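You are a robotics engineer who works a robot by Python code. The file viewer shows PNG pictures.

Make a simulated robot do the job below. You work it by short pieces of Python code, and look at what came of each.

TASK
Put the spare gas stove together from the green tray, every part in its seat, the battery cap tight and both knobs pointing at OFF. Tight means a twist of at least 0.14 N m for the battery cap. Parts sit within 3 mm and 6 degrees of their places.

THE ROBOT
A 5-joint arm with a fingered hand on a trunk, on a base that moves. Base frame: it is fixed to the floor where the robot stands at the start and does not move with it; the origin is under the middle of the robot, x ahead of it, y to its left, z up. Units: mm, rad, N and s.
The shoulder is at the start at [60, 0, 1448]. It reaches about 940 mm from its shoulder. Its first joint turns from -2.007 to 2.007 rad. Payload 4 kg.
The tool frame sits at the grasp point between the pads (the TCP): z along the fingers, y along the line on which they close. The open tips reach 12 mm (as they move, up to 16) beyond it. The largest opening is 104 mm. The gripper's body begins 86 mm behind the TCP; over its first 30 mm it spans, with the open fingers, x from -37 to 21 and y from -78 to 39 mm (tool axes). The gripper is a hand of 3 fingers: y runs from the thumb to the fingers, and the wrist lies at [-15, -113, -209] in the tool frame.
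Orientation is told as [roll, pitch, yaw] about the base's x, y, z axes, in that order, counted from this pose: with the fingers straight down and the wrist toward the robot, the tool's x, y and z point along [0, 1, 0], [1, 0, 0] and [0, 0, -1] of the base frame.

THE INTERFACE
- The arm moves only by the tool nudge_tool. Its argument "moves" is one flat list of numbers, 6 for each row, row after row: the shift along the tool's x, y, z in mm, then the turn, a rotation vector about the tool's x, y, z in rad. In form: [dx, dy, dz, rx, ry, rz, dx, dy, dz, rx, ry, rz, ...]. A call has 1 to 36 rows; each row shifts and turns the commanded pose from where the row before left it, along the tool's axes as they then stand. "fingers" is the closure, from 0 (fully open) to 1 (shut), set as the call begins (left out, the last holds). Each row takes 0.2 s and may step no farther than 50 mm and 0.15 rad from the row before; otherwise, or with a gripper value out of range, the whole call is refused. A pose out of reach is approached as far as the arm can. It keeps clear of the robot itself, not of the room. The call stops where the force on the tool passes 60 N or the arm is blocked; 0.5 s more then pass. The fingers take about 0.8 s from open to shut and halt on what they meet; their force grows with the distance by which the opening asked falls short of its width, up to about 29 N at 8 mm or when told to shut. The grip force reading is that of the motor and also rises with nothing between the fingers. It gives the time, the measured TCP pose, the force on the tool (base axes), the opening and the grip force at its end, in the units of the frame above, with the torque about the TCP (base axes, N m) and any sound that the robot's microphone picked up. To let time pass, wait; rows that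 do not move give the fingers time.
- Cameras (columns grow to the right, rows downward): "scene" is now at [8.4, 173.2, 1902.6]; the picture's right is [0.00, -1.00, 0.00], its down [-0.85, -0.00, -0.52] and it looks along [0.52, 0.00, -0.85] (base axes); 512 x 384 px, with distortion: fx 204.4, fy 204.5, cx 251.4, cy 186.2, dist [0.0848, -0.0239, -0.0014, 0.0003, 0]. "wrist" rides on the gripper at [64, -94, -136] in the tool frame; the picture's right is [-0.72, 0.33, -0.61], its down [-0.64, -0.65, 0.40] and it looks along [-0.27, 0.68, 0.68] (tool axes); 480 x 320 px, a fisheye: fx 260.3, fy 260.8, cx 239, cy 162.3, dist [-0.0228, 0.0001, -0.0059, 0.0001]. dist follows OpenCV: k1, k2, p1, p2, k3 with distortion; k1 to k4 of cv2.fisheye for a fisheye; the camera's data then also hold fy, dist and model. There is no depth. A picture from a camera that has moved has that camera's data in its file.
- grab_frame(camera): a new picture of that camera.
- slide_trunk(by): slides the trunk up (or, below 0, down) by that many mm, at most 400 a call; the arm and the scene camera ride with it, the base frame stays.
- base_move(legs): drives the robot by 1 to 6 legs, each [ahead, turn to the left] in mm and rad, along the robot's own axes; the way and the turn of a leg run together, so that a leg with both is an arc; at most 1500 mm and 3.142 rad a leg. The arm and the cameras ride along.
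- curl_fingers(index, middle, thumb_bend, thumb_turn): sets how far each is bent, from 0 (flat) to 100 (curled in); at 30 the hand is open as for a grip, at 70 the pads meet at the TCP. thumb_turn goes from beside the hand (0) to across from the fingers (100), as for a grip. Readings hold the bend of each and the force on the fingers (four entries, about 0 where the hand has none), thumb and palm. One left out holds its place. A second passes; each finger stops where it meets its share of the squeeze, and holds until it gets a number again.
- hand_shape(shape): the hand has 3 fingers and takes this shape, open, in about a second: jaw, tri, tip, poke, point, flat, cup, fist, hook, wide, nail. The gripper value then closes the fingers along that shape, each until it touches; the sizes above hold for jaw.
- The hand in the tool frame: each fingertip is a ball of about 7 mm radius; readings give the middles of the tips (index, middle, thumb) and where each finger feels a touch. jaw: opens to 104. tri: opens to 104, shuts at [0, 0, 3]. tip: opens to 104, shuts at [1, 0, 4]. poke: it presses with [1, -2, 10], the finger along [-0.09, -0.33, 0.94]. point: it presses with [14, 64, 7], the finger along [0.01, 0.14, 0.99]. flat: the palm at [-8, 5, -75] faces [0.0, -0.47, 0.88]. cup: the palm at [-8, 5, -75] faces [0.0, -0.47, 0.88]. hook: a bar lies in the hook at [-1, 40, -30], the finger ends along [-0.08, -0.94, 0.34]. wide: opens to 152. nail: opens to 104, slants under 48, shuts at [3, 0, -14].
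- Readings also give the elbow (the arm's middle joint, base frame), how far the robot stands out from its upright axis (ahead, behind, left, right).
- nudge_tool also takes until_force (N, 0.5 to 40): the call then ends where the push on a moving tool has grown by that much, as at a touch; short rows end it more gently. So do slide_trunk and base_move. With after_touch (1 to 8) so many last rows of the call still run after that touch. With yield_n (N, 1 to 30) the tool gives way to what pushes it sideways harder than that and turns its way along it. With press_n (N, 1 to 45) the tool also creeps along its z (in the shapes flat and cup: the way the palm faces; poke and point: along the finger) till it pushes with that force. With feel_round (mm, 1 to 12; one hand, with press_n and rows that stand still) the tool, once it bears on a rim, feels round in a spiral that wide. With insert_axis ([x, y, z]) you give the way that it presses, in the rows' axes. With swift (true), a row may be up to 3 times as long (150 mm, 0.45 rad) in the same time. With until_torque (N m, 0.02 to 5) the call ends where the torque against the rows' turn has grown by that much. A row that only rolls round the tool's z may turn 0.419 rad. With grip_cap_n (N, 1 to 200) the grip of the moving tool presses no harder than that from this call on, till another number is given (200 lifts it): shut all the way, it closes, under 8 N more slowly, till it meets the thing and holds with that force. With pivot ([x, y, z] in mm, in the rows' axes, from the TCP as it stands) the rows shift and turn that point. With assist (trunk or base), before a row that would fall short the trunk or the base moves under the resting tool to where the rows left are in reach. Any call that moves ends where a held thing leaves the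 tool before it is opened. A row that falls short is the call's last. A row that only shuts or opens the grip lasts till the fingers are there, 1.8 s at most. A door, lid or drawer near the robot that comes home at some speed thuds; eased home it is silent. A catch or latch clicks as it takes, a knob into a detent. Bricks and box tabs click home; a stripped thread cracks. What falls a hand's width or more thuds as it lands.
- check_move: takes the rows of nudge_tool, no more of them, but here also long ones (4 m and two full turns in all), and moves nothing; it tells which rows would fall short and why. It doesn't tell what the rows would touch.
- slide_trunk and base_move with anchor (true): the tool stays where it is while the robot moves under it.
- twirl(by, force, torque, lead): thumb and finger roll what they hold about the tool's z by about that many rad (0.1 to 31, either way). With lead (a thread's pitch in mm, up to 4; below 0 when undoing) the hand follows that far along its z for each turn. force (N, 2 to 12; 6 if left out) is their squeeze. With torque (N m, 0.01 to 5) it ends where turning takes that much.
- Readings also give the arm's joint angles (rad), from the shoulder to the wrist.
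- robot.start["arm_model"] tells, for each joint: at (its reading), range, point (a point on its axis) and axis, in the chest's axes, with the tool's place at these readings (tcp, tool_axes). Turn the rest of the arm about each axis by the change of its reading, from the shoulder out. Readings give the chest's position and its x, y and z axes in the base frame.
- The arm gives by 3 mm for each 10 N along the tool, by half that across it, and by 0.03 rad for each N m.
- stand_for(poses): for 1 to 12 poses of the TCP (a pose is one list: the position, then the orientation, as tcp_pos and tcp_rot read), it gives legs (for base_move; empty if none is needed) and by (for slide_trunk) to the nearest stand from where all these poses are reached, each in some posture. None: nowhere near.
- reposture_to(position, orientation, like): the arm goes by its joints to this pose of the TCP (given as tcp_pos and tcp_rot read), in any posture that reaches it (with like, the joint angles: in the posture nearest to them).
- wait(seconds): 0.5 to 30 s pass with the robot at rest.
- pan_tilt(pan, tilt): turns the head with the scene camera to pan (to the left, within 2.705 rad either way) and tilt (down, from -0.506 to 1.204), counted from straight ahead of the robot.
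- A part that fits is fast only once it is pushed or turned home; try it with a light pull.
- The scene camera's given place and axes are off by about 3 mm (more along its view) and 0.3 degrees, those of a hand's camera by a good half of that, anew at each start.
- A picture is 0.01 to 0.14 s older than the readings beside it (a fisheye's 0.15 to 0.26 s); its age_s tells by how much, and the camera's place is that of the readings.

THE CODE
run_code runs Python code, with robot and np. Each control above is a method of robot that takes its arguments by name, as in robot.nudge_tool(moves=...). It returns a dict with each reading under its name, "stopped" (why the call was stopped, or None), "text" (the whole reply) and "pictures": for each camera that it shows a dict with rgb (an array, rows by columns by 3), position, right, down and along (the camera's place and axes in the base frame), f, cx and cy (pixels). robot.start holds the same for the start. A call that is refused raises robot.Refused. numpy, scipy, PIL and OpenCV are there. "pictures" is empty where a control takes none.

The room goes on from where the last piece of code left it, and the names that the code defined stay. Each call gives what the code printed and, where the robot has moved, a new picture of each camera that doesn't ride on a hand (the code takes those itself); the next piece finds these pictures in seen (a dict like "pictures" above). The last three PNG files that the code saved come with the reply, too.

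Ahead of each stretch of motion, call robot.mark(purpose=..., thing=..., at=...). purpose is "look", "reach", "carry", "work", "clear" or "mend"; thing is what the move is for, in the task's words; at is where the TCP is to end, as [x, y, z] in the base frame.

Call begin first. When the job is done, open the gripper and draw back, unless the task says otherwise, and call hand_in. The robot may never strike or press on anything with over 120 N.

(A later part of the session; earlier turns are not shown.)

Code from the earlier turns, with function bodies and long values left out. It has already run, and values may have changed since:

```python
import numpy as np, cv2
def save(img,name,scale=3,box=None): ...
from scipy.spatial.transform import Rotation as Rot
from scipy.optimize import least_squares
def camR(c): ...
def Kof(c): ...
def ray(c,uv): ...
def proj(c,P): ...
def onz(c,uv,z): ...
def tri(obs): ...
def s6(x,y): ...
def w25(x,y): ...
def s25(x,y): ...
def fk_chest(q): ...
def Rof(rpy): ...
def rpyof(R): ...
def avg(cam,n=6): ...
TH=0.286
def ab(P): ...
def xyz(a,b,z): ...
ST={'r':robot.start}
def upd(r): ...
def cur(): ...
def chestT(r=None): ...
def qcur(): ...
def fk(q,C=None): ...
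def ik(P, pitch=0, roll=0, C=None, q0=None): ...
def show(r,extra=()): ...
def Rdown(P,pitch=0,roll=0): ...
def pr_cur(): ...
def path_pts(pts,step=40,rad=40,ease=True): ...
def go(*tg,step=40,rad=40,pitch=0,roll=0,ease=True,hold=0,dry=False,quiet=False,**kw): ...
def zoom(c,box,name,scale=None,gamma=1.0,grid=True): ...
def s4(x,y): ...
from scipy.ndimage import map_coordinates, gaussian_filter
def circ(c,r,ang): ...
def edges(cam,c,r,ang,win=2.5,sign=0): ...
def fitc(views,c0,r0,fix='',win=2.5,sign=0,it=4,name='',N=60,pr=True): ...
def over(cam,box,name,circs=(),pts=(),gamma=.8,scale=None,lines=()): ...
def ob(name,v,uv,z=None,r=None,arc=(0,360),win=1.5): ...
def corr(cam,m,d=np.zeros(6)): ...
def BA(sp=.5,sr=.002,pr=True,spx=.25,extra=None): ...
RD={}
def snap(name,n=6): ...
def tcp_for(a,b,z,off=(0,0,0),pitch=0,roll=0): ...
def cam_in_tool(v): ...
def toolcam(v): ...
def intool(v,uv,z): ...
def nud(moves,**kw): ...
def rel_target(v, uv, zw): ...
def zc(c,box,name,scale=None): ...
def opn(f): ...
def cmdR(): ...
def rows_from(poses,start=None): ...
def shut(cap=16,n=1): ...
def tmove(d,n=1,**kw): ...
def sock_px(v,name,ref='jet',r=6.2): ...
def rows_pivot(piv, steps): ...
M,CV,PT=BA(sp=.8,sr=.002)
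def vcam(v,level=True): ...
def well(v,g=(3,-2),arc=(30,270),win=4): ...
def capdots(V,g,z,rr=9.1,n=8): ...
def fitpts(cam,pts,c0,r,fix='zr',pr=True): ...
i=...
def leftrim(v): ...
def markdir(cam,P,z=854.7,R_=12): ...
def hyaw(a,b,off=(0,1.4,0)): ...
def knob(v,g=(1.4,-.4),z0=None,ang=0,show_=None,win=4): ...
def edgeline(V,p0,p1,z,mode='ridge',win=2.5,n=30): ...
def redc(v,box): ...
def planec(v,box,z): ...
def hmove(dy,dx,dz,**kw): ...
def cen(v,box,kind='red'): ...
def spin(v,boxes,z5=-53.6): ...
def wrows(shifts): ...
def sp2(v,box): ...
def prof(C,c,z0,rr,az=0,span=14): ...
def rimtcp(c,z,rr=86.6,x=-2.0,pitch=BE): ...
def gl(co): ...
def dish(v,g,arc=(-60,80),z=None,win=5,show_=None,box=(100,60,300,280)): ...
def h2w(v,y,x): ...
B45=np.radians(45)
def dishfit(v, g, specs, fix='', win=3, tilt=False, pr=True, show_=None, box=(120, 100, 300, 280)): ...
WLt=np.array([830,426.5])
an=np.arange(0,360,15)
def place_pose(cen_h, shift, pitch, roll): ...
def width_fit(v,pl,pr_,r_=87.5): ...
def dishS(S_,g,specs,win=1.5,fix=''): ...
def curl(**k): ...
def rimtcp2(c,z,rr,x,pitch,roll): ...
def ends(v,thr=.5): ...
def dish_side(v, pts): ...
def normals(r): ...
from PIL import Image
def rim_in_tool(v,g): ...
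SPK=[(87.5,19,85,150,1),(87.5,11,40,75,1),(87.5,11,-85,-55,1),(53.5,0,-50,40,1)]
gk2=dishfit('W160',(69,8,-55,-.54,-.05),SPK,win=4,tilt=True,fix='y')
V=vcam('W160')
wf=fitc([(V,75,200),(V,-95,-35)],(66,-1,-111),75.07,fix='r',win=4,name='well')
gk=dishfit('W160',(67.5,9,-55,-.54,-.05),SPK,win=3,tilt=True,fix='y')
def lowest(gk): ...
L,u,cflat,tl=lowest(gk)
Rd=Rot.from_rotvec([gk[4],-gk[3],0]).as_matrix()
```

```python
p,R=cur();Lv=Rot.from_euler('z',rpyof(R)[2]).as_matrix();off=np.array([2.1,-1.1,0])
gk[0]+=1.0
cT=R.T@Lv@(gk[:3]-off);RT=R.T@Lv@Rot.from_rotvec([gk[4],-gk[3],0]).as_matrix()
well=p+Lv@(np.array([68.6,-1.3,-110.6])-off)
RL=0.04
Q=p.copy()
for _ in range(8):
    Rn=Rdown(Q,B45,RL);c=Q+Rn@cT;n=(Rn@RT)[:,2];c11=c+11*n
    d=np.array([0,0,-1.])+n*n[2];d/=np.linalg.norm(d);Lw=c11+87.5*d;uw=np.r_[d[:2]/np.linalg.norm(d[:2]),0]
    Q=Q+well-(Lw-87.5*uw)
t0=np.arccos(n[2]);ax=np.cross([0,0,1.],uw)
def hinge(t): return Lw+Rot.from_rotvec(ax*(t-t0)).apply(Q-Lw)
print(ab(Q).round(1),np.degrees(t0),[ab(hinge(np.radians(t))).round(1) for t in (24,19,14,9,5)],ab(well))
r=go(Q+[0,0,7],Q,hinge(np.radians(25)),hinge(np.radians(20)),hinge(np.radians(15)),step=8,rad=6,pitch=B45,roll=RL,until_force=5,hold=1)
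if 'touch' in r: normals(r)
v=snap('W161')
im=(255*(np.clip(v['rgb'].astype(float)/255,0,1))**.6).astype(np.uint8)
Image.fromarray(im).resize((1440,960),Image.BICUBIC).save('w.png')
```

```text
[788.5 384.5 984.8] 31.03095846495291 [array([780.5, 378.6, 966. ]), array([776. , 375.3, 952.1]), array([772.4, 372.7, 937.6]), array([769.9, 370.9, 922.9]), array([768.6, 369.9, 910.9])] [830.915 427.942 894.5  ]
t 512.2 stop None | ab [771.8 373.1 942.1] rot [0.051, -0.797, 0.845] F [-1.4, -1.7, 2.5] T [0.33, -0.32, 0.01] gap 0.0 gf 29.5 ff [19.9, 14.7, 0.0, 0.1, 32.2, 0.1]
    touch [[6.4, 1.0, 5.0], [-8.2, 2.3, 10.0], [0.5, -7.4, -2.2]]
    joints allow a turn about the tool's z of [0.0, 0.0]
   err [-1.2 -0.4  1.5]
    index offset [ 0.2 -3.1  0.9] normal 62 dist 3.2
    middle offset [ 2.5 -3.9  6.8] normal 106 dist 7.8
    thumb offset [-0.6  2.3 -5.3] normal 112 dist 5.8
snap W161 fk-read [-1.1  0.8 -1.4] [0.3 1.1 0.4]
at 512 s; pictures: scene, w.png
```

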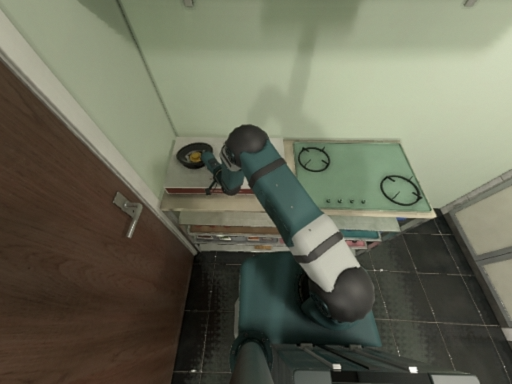

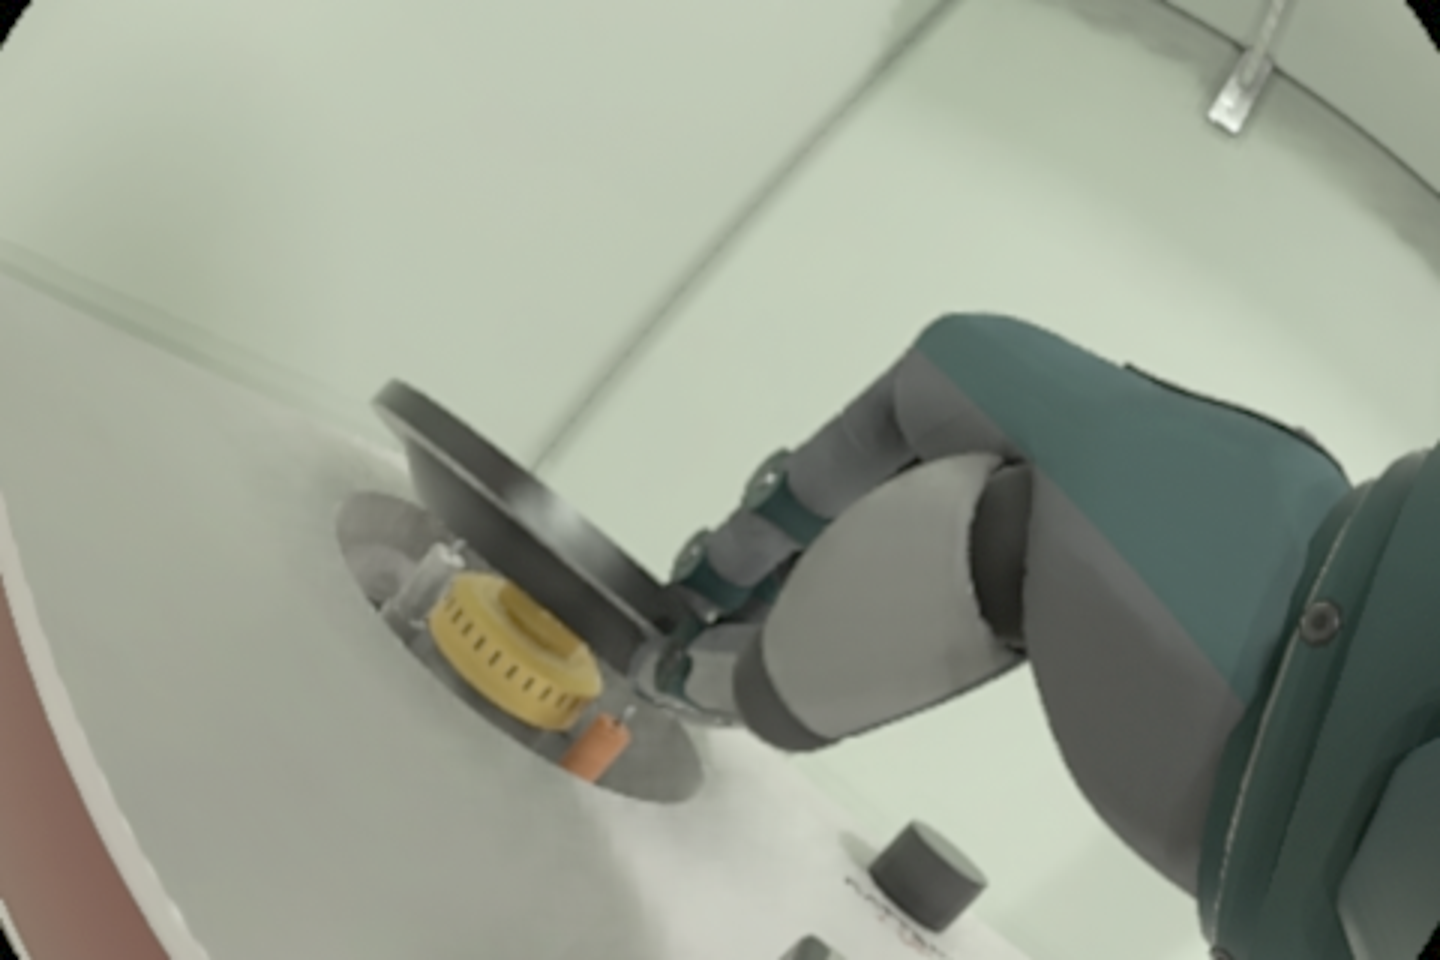

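```python
V=vcam('W161')
wf=fitc([(V,80,200),(V,200,275)],(80,11,-48),75.07,fix='r',win=4,name='well');print(h2w('W161',wf[0],wf[1]))
SPL=[(87.5,19,85,150,1),(87.5,15,66,80,1),(87.5,11,50,78,1),(87.5,11,100,160,0)]
for y0 in (76,79,82):
    gl=dishfit('W161',(y0,8,-35,-.27,0.0),SPL,win=4,tilt=True,fix='y',show_='f.png',box=(100,110,270,280));rim_in_tool('W161',gl)
    L,u,cflat,tl=lowest(gl);print('lowest',L.round(1),'dir',u.round(2),'centre when hinged flat',cflat.round(1),'tilt',round(tl,1),'well',wf[:3].round(1))
print(r['fingertips'])
```

```text
well [ 82.37  14.09 -47.9   75.07] n 120 mad 0.19
[834.167 428.744]
dish [ 76.    16.25 -40.83] tilt [-17.8   6.5] mad 0.39
   outer bottom [-0.1 -7.7  0.4]
   inner top [ 6.2  1.2 -1. ]
   inner top [-11.1   1.2   2.3]
   centre [13.2 22.4 82.2] normal [-0.09   0.89  -0.448]
lowest [157.1 -13.3 -58.9] dir [ 0.94 -0.34] centre when hinged flat [74.9 16.6] tilt 19.0 well [ 82.4  14.1 -47.9]
dish [ 79.    15.11 -37.02] tilt [-15.7   5.1] mad 0.35
   outer bottom [ 0.2 -5.5  0.6]
   inner top [ 6.   3.2 -0.9]
   inner top [-11.    3.6   2.1]
   centre [12.1 27.3 81.6] normal [-0.063  0.875 -0.481]
lowest [161.8 -11.8 -51.3] dir [ 0.95 -0.31] centre when hinged flat [78.6 15.3] tilt 16.5 well [ 82.4  14.1 -47.9]
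dish [ 82.    18.25 -39.32] tilt [-17.3   4.8] mad 0.52
   outer bottom [ 0.2 -2.7  4.1]
   inner top [6.1 6.  2.7]
   inner top [-11.1   6.6   6.2]
   centre [15.  27.7 85.5] normal [-0.059  0.888 -0.456]
lowest [165.5  -4.9 -55.8] dir [ 0.96 -0.27] centre when hinged flat [81.2 18.5] tilt 17.9 well [ 82.4  14.1 -47.9]
[[6.2, 4.1, 4.1], [-10.7, 6.2, 3.2], [1.1, -9.7, 3.1]]
at 512 s; pictures: f.png
```

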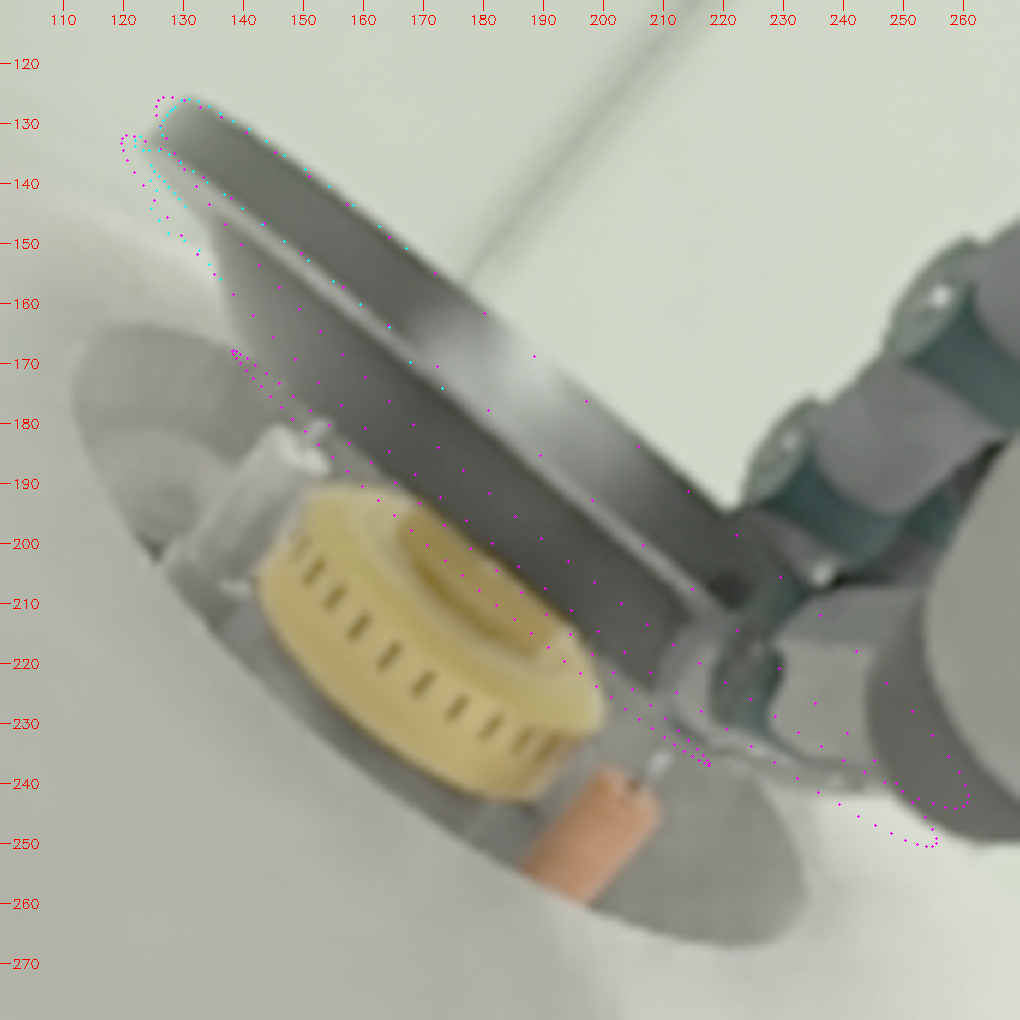

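```python
B32=np.radians(32)
r=go(hmove(0.5,-.3,-14),hmove(-.3,-.5,-29.5),step=4.5,rad=6,pitch=B32,roll=0,fingers=1,grip_cap_n=6,until_force=3,hold=1)
if 'touch' in r: normals(r)
print(r['fingertips'])
v=snap('W162')
zoom(CV['W162'],(90,90,300,280),'w.png',gamma=.55)
```

```text
t 514.8 stop stopped in row 10: the force on the tool changed by as much as was asked; the commanded pose now lies on the row's line, as far along as the tool got | ab [773. 372. 912.] rot [-0.001, -0.557, 0.887] F [-0.8, -0.7, 0.7] T [-0.02, 0.05, 0.0] gap 0.0 gf 6.1 ff [4.3, 2.4, 0.0, 0.0, 7.9, 0.0]
    touch [[6.3, 1.3, 4.4], [-12.1, 3.3, 3.8], [0.3, -5.7, 6.6]]
    joints allow a turn about the tool's z of [0.0, 0.0]
    stopped in row 10 the force on the tool changed by as much as was asked; the commanded pose now lies on the row's line, as far along as the tool got
   err [ 1.2 -0.1 -0.6]
    index offset [-0.5 -3.1 -0.3] normal 26 dist 3.1
    middle offset [-0.7 -4.7  0.3] normal 36 dist 4.7
    thumb offset [0.6 2.5 3.7] normal -24 dist 4.5
[[6.8, 4.4, 4.7], [-11.4, 8.0, 3.5], [-0.3, -8.2, 2.9]]
snap W162 fk-read [-1.5  0.7  0.1] [0.5 0.6 0.2]
at 515 s; pictures: scene, w.png
```

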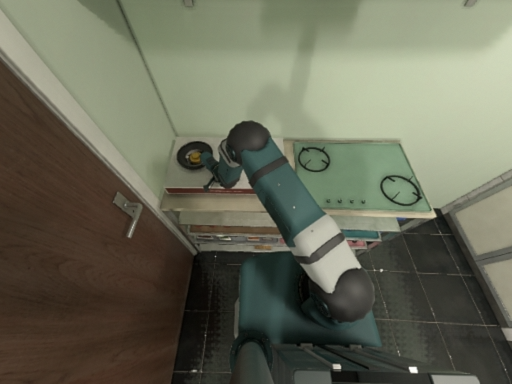

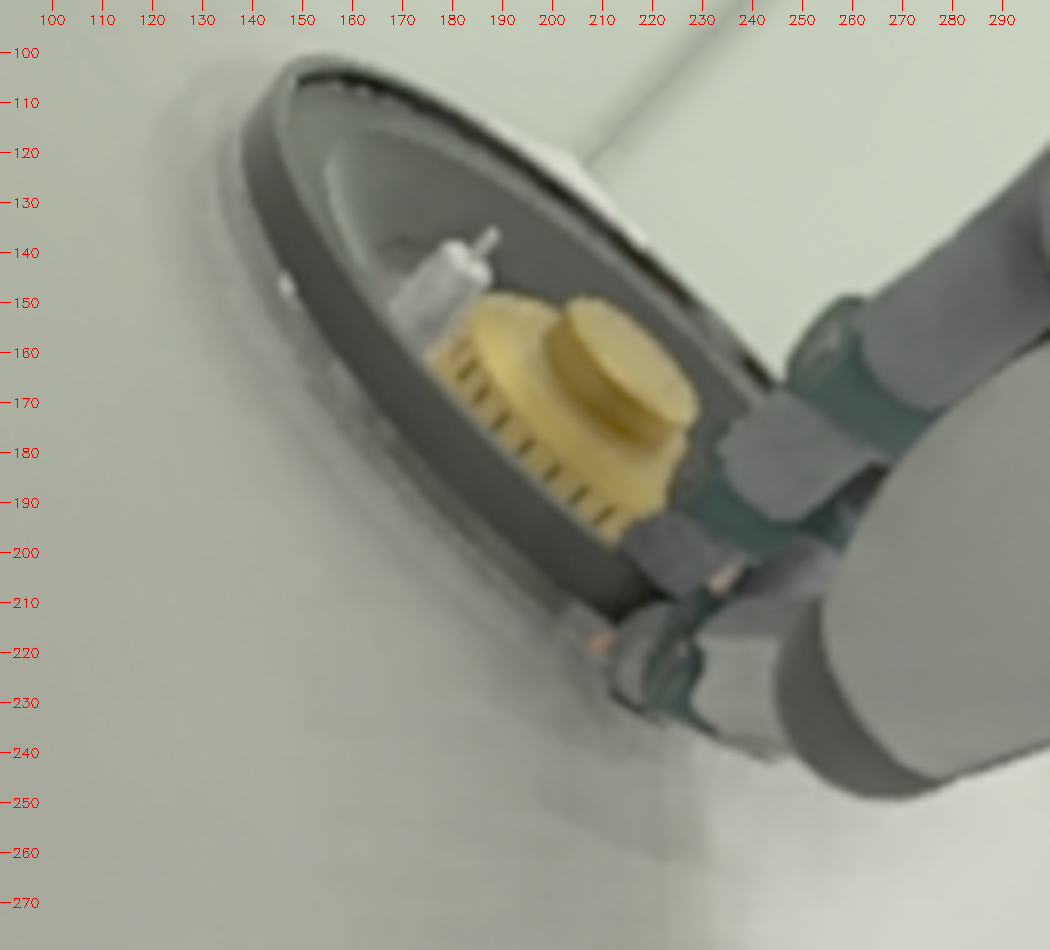

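```python
robot.mark(purpose='clear',thing='second drip dish',at=[float(x) for x in hmove(-10,0,45)])
r=nud(wrows([(-.5,0,1.5),(-1,0,2.5),(-1,0,3),(-1,0,5),(-2,0,10),(-2,0,14),(-2,0,8)]),fingers=.76,grip_cap_n=200)
v=snap('W163')
zoom(CV['W163'],(70,90,300,300),'w.png',gamma=.55)
```

```text
t 516.6 stop None | ab [765.1 366.5 956.4] rot [0.003, -0.566, 0.882] F [-0.5, 0.4, 0.6] T [-0.03, 0.0, -0.02] gap 25.1 gf 0.2 ff [0.0, 0.1, 0.0, 0.1, 0.0, 0.0]
    joints allow a turn about the tool's z of [0.0, 0.0]
snap W163 fk-read [-1.7  0.6 -0.7] [ 0.2 -1.1  2.3]
at 517 s; pictures: scene, w.png
```

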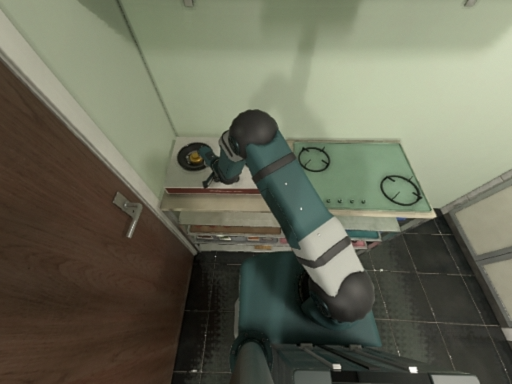

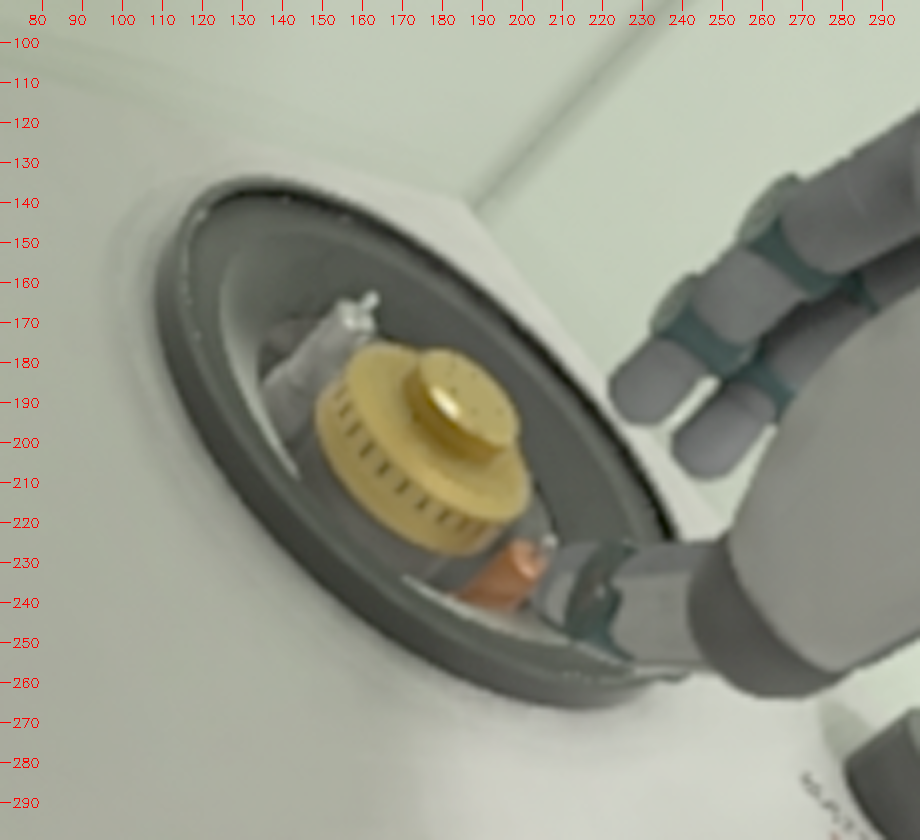

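```python
SPM=[(84,19,-20,75,1),(87.5,11,75,215,1),(87.5,15,70,85,1)]
gm=dishfit('W163',(91,13,-72,0,0),SPM,win=4,tilt=True,show_='f.png',box=(90,120,270,280));print(h2w('W163',gm[0],gm[1]))
gm2=dishfit('W163',gm*[1,1,1,0,0],SPM,win=3,tilt=False);print(h2w('W163',gm2[0],gm2[1]))
# same fit on dish 1 for comparison
for k in ('W110','W111'):
    print(k,RD[k]['time'],ab(np.array(RD[k]['tcp_pos'])).round(1),RD[k]['tcp_rot'])
V=vcam('W163');top=gm2[2]+11
Vy=dict(V);c_=V['rgb'].astype(float);Vy['rgb']=np.repeat(np.clip((c_[...,0]-c_[...,2])*2+60,0,255)[...,None],3,2);Vy.pop('_f',None)
```

```text
dish [ 92.25  13.6  -71.25] tilt [-0.   0.9] mad 0.11
[833.799 429.589]
dish [ 91.88  12.46 -70.9 ] tilt [-0.  0.] mad 0.12
[834.131 428.432]
W110 394.7 [739.8  93.1 923.1] [-0.053, -0.757, 0.524]
W111 398.7 [ 795.8 -492.9  886.1] [-0.007, -0.784, -0.413]
at 517 s; pictures: f.png
```

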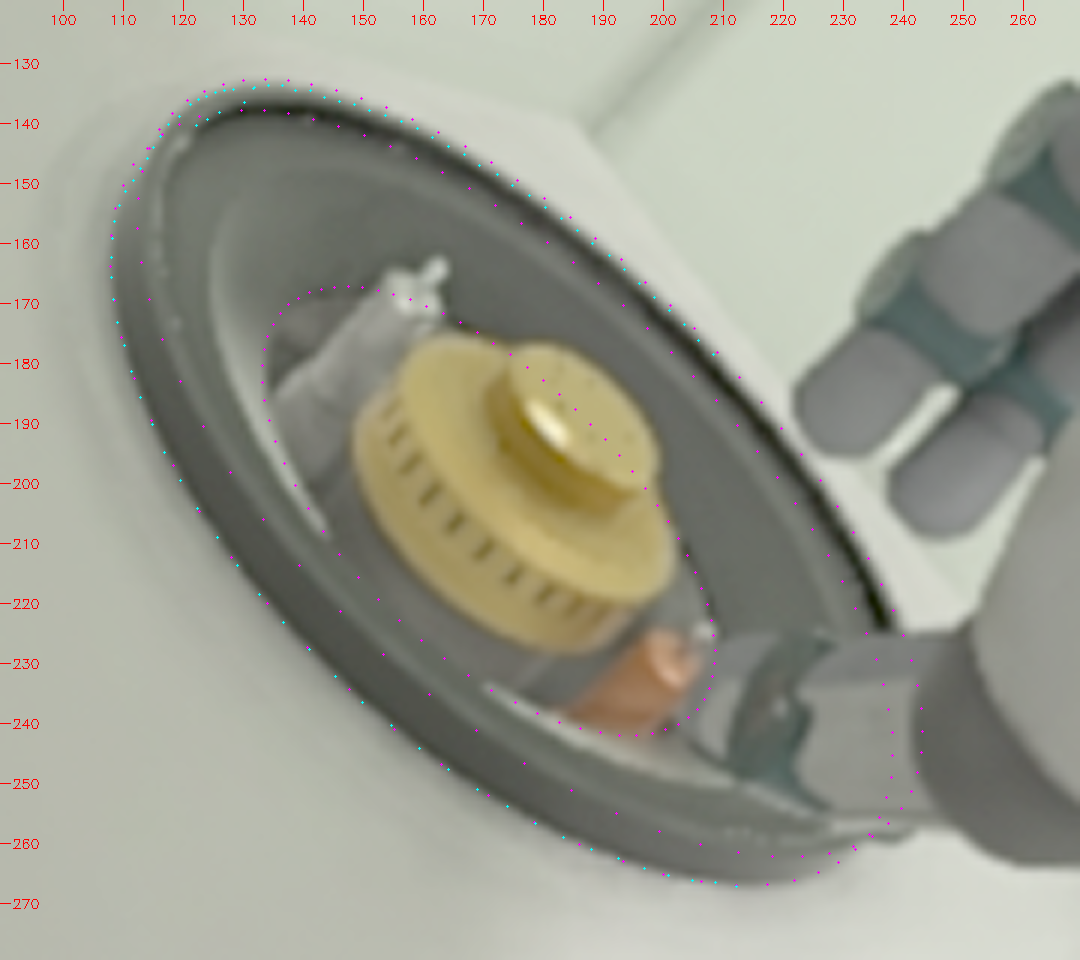

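```python
sc=avg('scene',10)
s2=fitc([sc],(684,-550,827),82,fix='zr',win=1.5,sign=1,name='s2 outer');s2i=fitc([sc],(684,-550,827),74,fix='zr',win=1.5,sign=-1,name='s2 inner')
s1=fitc([sc],(875,-183,827),82,fix='zr',win=1.5,sign=1,name='s1 outer');s1i=fitc([sc],(875,-183,827),74,fix='zr',win=1.5,sign=-1,name='s1 inner')
def prongs(c,an,z=854,rs=(38,80)): return [(c[0]+r_*np.cos(np.radians(an+90*k)),c[1]+r_*np.sin(np.radians(an+90*k)),z) for k in range(4) for r_ in rs]
over(sc,(372,165,432,215),'s.png',pts=prongs(s2,41))
over(sc,(290,138,340,180),'f.png',pts=prongs(s1,45))
zoom(CV['W147'],(0,5,100,130),'w.png',gamma=.7)
def orient(P,yaw,delta=np.radians(3.5),lean=0.):
    # (pitch, roll) so that the line thumb->fingers is level and points along yaw (bench frame)
    d=np.array([0,np.cos(delta),np.sin(delta)])
    def f(x):
        w=Rdown(P,x[0],x[1])@d;return [w[2]-lean,(np.arctan2(w[1],w[0])-TH-yaw+np.pi)%(2*np.pi)-np.pi]
    return least_squares(f,[0.05,0.]).x
for nm,c,an in (('s2',s2,221),('wl',WLt,315)):
    P=xyz(c[0]+47*np.cos(np.radians(an)),c[1]+47*np.sin(np.radians(an)),850)
    for dy in (0,5,10):
        yaw=np.radians(an+90+dy);o=orient(P,yaw);print(nm,dy,np.degrees(o).round(1),'x up',np.degrees(np.arcsin(Rdown(P,*o)[2,0])).round(1))
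```

```text
s2 outer [ 684.19 -548.02  827.     82.  ] n 59 mad 0.25
s2 inner [ 682.5  -546.35  827.     74.  ] n 58 mad 0.13
s1 outer [ 873.15 -177.86  827.     82.  ] n 58 mad 0.26
s1 inner [ 871.69 -177.08  827.     74.  ] n 59 mad 0.15
s2 0 [ 3.6 -5.7] x up -3.7
s2 5 [  4.1 -11.9] x up -7.8
s2 10 [  4.9 -18.1] x up -12.0
wl 0 [  4.7 -16.4] x up -10.8
wl 5 [  5.8 -22.7] x up -15.2
wl 10 [  7.4 -29.2] x up -19.9
at 517 s; pictures: s.png, f.png, w.png
```

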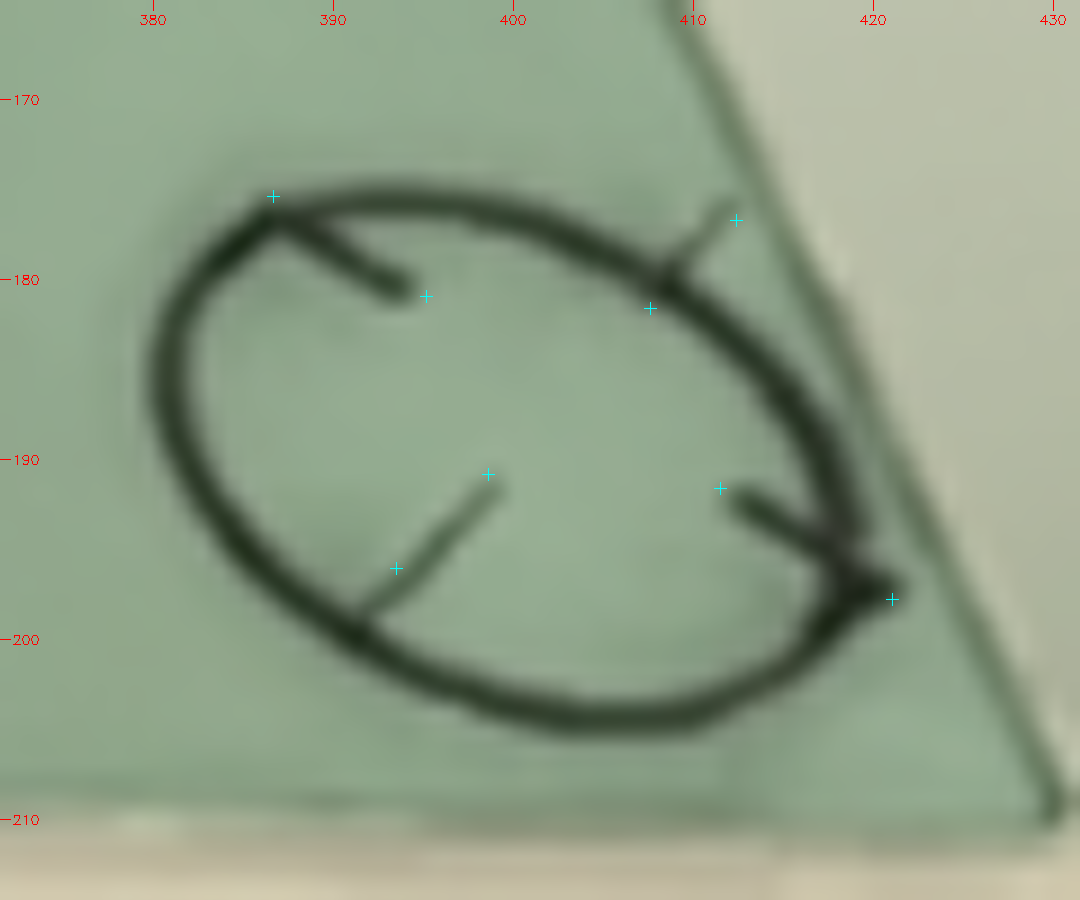

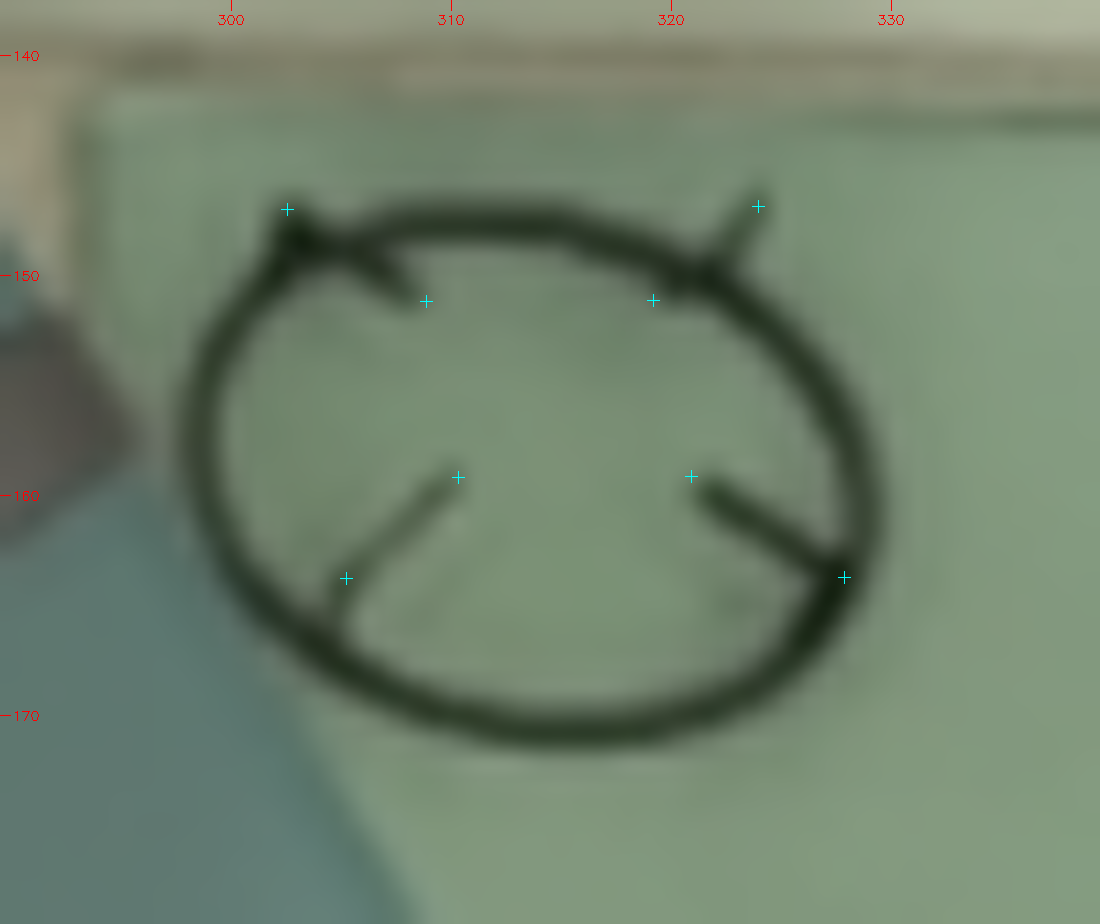

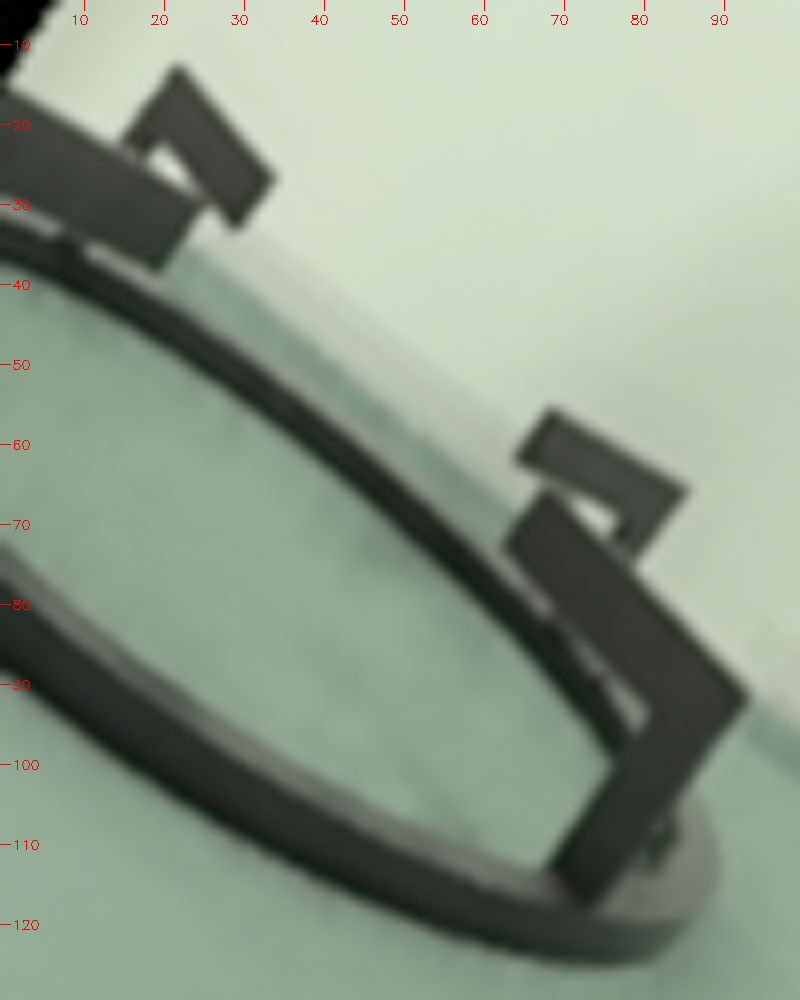

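```python
S2=np.array([684.,-549.]);an=np.radians(224)
Pg=xyz(S2[0]+48*np.cos(an),S2[1]+48*np.sin(an),853)
o2=orient(Pg,np.radians(224+90+3.5));print(np.degrees(o2))
H=Pg+[0,0,36]
W=[xyz(745,200,965),xyz(715,-150,962),xyz(660,-545,925),H]
print(go(*W,step=45,rad=70,pitch=o2[0],roll=o2[1],dry=True)['text'][:200])
robot.mark(purpose='reach',thing='first pan support, by its right prong',at=[float(x) for x in Pg])
r=go(*W,step=42,rad=70,pitch=o2[0],roll=o2[1],hold=1)
v=snap('W164')
im=(255*(np.clip(v['rgb'].astype(float)/255,0,1))**.7).astype(np.uint8)
Image.fromarray(im).resize((1440,960),Image.BICUBIC).save('w.png')
```

```text
[  4.339 -13.917]
every row is in reach
fingertips at the last pose, as now bent (base frame): [[808.0, -380.0, 886.0], [800.0, -395.0, 888.0], [768.0, -367.0, 885.0]]
t 522.2 stop None | ab [ 649.7 -582.8  888.9] rot [-0.154, -0.058, -0.448] F [0.5, -0.5, 1.0] T [-0.01, -0.02, 0.02] gap 25.1 gf 0.1 ff [0.0, 0.1, 0.0, 0.0, 0.1, 0.0]
    joints allow a turn about the tool's z of [0.0, 0.0]
   err [ 0.3 -0.3 -0.1]
snap W164 fk-read [-1.4 -0.2 -0.3] [-0.7  1.3 -4.5]
at 522 s; pictures: scene, w.png
```

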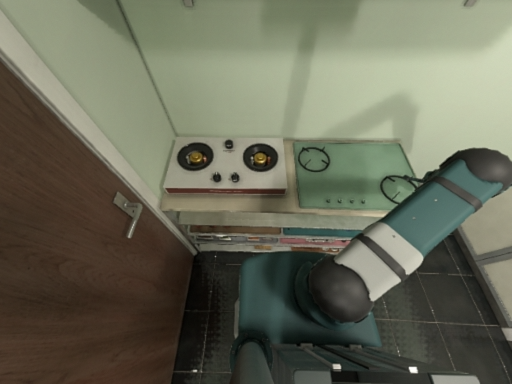

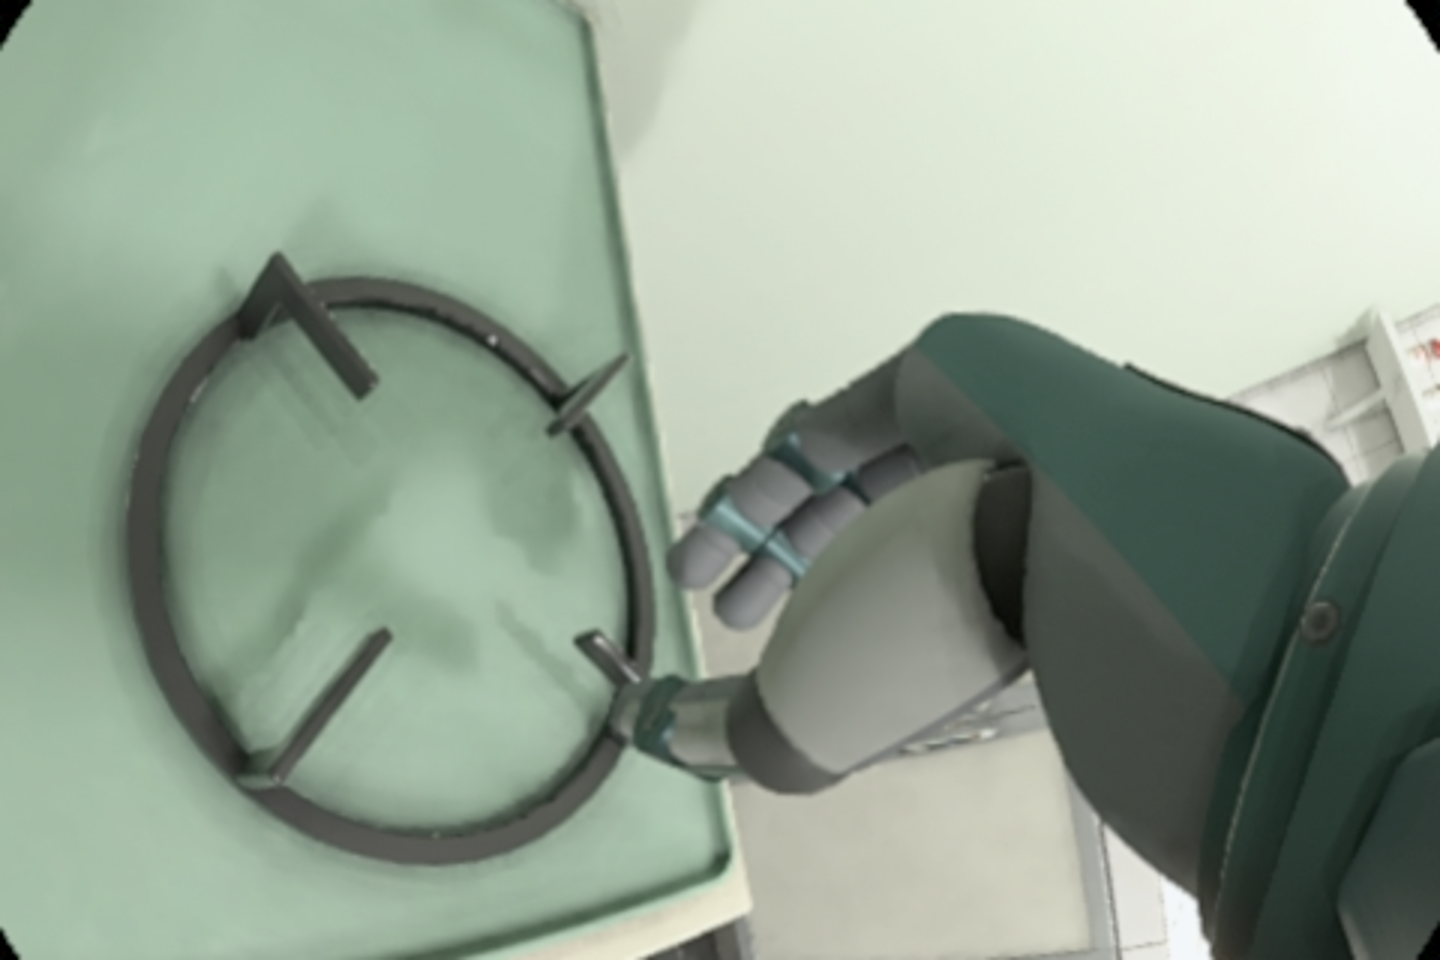

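```python
SHP=dict(Ro=82.,Ri=74.,hr=6.,top=31.,ha=10.,rt=40.,rl=74.,re=81.,th=3.)
def sup_parts(s,N=48):
    an=np.linspace(0,2*np.pi,N+1);parts=[]
    for i in range(N):
        parts.append([(r_*np.cos(a),r_*np.sin(a),z) for a in an[i:i+2] for r_ in (s['Ri'],s['Ro']) for z in (0,s['hr'])])
    for k in range(4):
        Rk=Rot.from_euler('z',k*np.pi/2).as_matrix()
        rs=np.linspace(s['rt'],s['re'],3)
        for (r0,r1,z0) in ((rs[0],rs[1],s['top']-s['ha']),(rs[1],rs[2],s['top']-s['ha']),(s['rl'],s['re'],s['hr']-1)):
            parts.append([Rk@np.array([r_,t,z]) for r_ in (r0,r1) for t in (-s['th']/2,s['th']/2) for z in (z0,s['top'])])
    return np.array(parts,float)
def sup_R(x): return Rot.from_rotvec([x[4],x[5],0]).as_matrix()@Rot.from_euler('z',x[3]).as_matrix()
AB2W=Rot.from_euler('z',TH).as_matrix()
def sup_px(cam,x,s):
    P=sup_parts(s);L=P.reshape(-1,3)@sup_R(x).T+x[:3]
    return proj(cam,L@AB2W.T+(xyz(0,0,0))).reshape(len(P),8,2)
def sup_sil(cam,x,s,box,K=6):
    uv=(sup_px(cam,x,s)-box[:2]+.5)*K-.5;im=np.zeros(((box[3]-box[1])*K,(box[2]-box[0])*K),np.uint8)
    for q in uv: cv2.fillConvexPoly(im,cv2.convexHull(np.round(q*16).astype(np.int32)),255,cv2.LINE_8,4)
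    return gaussian_filter(cv2.resize(im.astype(np.float32)/255,None,fx=1/K,fy=1/K,interpolation=cv2.INTER_AREA),.55)
def sup_obs(cam,box,dark=None):
    from scipy.ndimage import grey_closing
    gq=cam['rgb'].astype(float)[...,1];bg=gaussian_filter(grey_closing(gq,size=(21,21)),2)
    d=dark if dark is not None else 45.
    return np.clip((bg-gq)/np.maximum(bg-d,20),0,1)[box[1]:box[3],box[0]:box[2]]
def sup_fit(cam,x0,box,s=None,free='abzy',shape=(),mask=None,obs=None,blurs=(3,1.5,.6),name=None):
    s=dict(s or SHP);x=np.array(x0,float);fi=['abzypq'.index(k) for k in free];box=np.array(box)
    O=sup_obs(cam,box) if obs is None else obs;O=np.clip((O-.25)/.5,0,1);Wt=np.ones_like(O)
    if mask is not None:
        m=np.zeros(O.shape,np.uint8)
        for poly in mask: cv2.fillPoly(m,[np.array(poly,np.int32)-box[:2].astype(np.int32)],1)
        Wt[m>0]=0
    st=np.array([.3,.3,.3,.004,.004,.004])[fi].tolist()+[.3]*len(shape)
    y=np.r_[x[fi],[s[k] for k in shape]]
    def un(y):
        xx=x.copy();xx[fi]=y[:len(fi)];ss=dict(s);ss.update(zip(shape,y[len(fi):]));return xx,ss
    for b in blurs:
        f=lambda y:gaussian_filter((np.clip((sup_sil(cam,*un(y),box)-.25)/.5,0,1)-O)*Wt,b).ravel()
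        for it in range(5):
            r0=f(y);J=np.stack([(f(y+np.eye(len(y))[i]*st[i])-f(y-np.eye(len(y))[i]*st[i]))/2 for i in range(len(y))],1)
            d=np.linalg.solve(J.T@J+1e-3*np.eye(len(y)),-J.T@r0);y=y+np.clip(d,-12,12)*st
    x,s=un(y);print('support',x[:3].round(1),'yaw',np.degrees(x[3]).round(1),'tilt',np.degrees(x[4:]).round(1),{k:round(s[k],1) for k in shape},'res',(f(y)**2).sum().round(1))
    if name:
        im,k=zoom(cam,tuple(int(b) for b in box),None,None,.6);im=im.copy();S_=cv2.resize(sup_sil(cam,x,s,box),im.shape[1::-1],interpolation=cv2.INTER_CUBIC)
        cs,_=cv2.findContours((S_>.5).astype(np.uint8),cv2.RETR_LIST,cv2.CHAIN_APPROX_NONE);cv2.drawContours(im,cs,-1,(255,0,255),1);Image.fromarray(im).save(name)
    return x,s
print(xyz(0,0,0),CV['W164']['rgb'][180,48],CV['W164']['rgb'][180,90])
MK=[[(200,222),(235,222),(235,260),(200,260)],[(218,75),(235,75),(235,300),(226,300)]]
x2s,sh=sup_fit(CV['W164'],(684,-549,823,np.radians(44),0,0),(35,75,225,295),mask=MK,free='aby',name='f.png')
x2s,sh=sup_fit(CV['W164'],x2s,(35,75,225,295),mask=MK,free='abzy',shape=('Ri','top','rt','re','th'),blurs=(1.5,.6),name='f.png')
```

```text
[0. 0. 0.] [39 40 35] [103 130 104]
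support [ 686.1 -554.7  823. ] yaw 43.9 tilt [0. 0.] {} res 1444.8
support [ 685.2 -552.4  827. ] yaw 43.5 tilt [0. 0.] {'Ri': np.float64(72.0), 'top': np.float64(35.7), 'rt': np.float64(40.3), 're': np.float64(80.5), 'th': np.float64(2.5)} res 378.9
at 522 s; pictures: f.png
```

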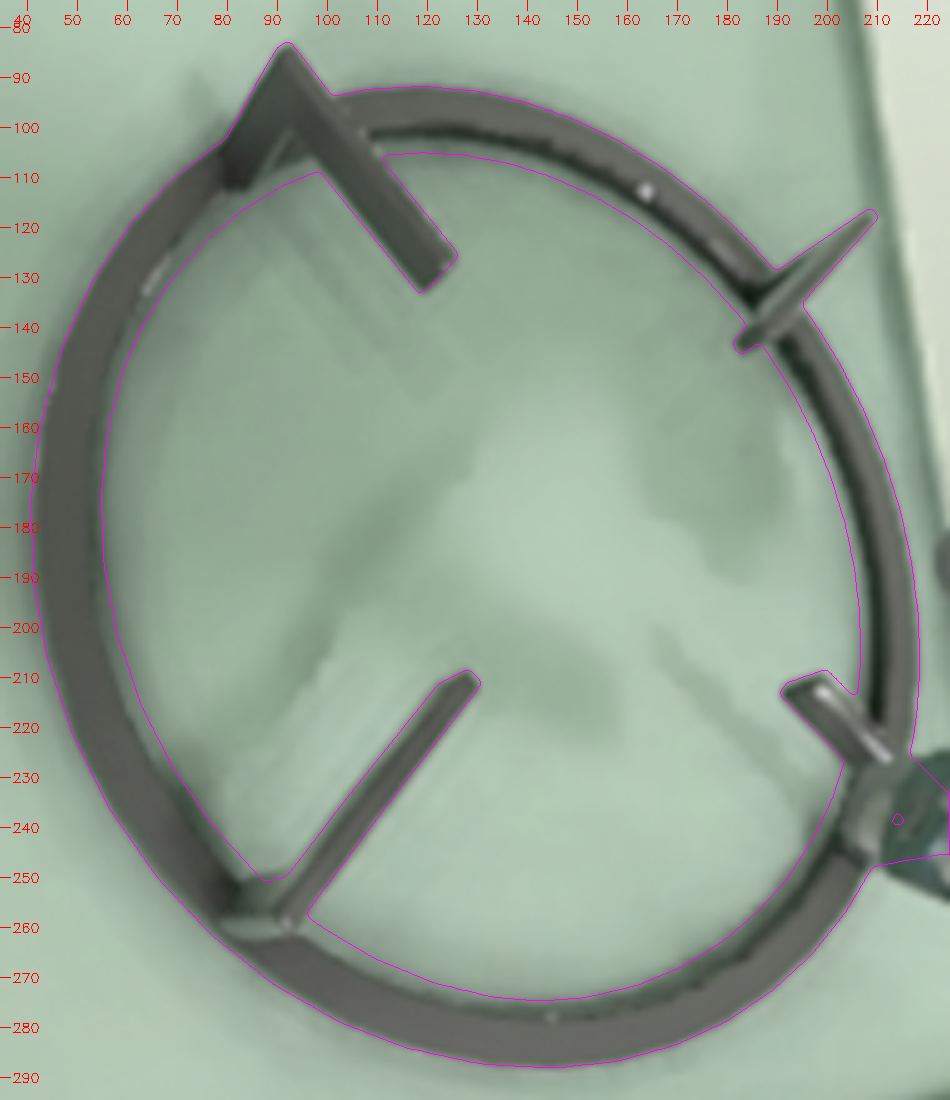

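```python
s_=dict(SHP);s_.update(top=35.5,Ri=73,rt=40.3,re=80.5,th=2.6)
for nm,box,mk in (('W153',(0,35,100,130),None),('W147',(0,8,100,130),[[(0,0),(14,0),(0,17)]]),('W158',(0,45,75,155),None)):
    try:
        xx,ss=sup_fit(CV[nm],(875,-181,824,np.radians(45),0,0),box,s=s_,mask=mk,free='abz',blurs=(4,2))
        xx,ss=sup_fit(CV[nm],xx,box,s=s_,mask=mk,free='abzy',shape=('top','ha','hr','rt'),blurs=(1.5,.6),name='s_%s.png'%nm)
    except Exception as e: print(nm,e)
V=CV['W164'];p,R=cur()
tips=np.array(ST['r']['fingertips'])@R.T+p;print(ab(tips[0]).round(1),ab(tips[1]).round(1),ab(tips[2]).round(1),proj(V,tips).round(1))
```

```text
support [ 872.1 -181.4  824.5] yaw 45.0 tilt [0. 0.] {} res 33.9
support [ 870.7 -181.1  825.2] yaw 45.2 tilt [0. 0.] {'top': np.float64(34.9), 'ha': np.float64(8.5), 'hr': np.float64(5.6), 'rt': np.float64(40.3)} res 72.3
support [ 874.7 -183.   824. ] yaw 45.0 tilt [0. 0.] {} res 34.3
support [ 874.7 -183.2  824.1] yaw 44.9 tilt [0. 0.] {'top': np.float64(35.4), 'ha': np.float64(8.8), 'hr': np.float64(5.9), 'rt': np.float64(40.4)} res 67.0
support [ 870.4 -183.2  826.9] yaw 45.0 tilt [0. 0.] {} res 10.2
support [ 870.6 -183.4  826.7] yaw 44.9 tilt [0. 0.] {'top': np.float64(35.2), 'ha': np.float64(8.7), 'hr': np.float64(6.1), 'rt': np.float64(40.4)} res 21.9
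[ 667.6 -592.3  885.6] [ 657.2 -604.   887.7] [ 633.7 -568.7  884.5] [[229.  186.3]
 [244.2 199.1]
 [213.4 236.5]]
at 522 s; pictures: s_W153.png, s_W147.png, s_W158.png
```

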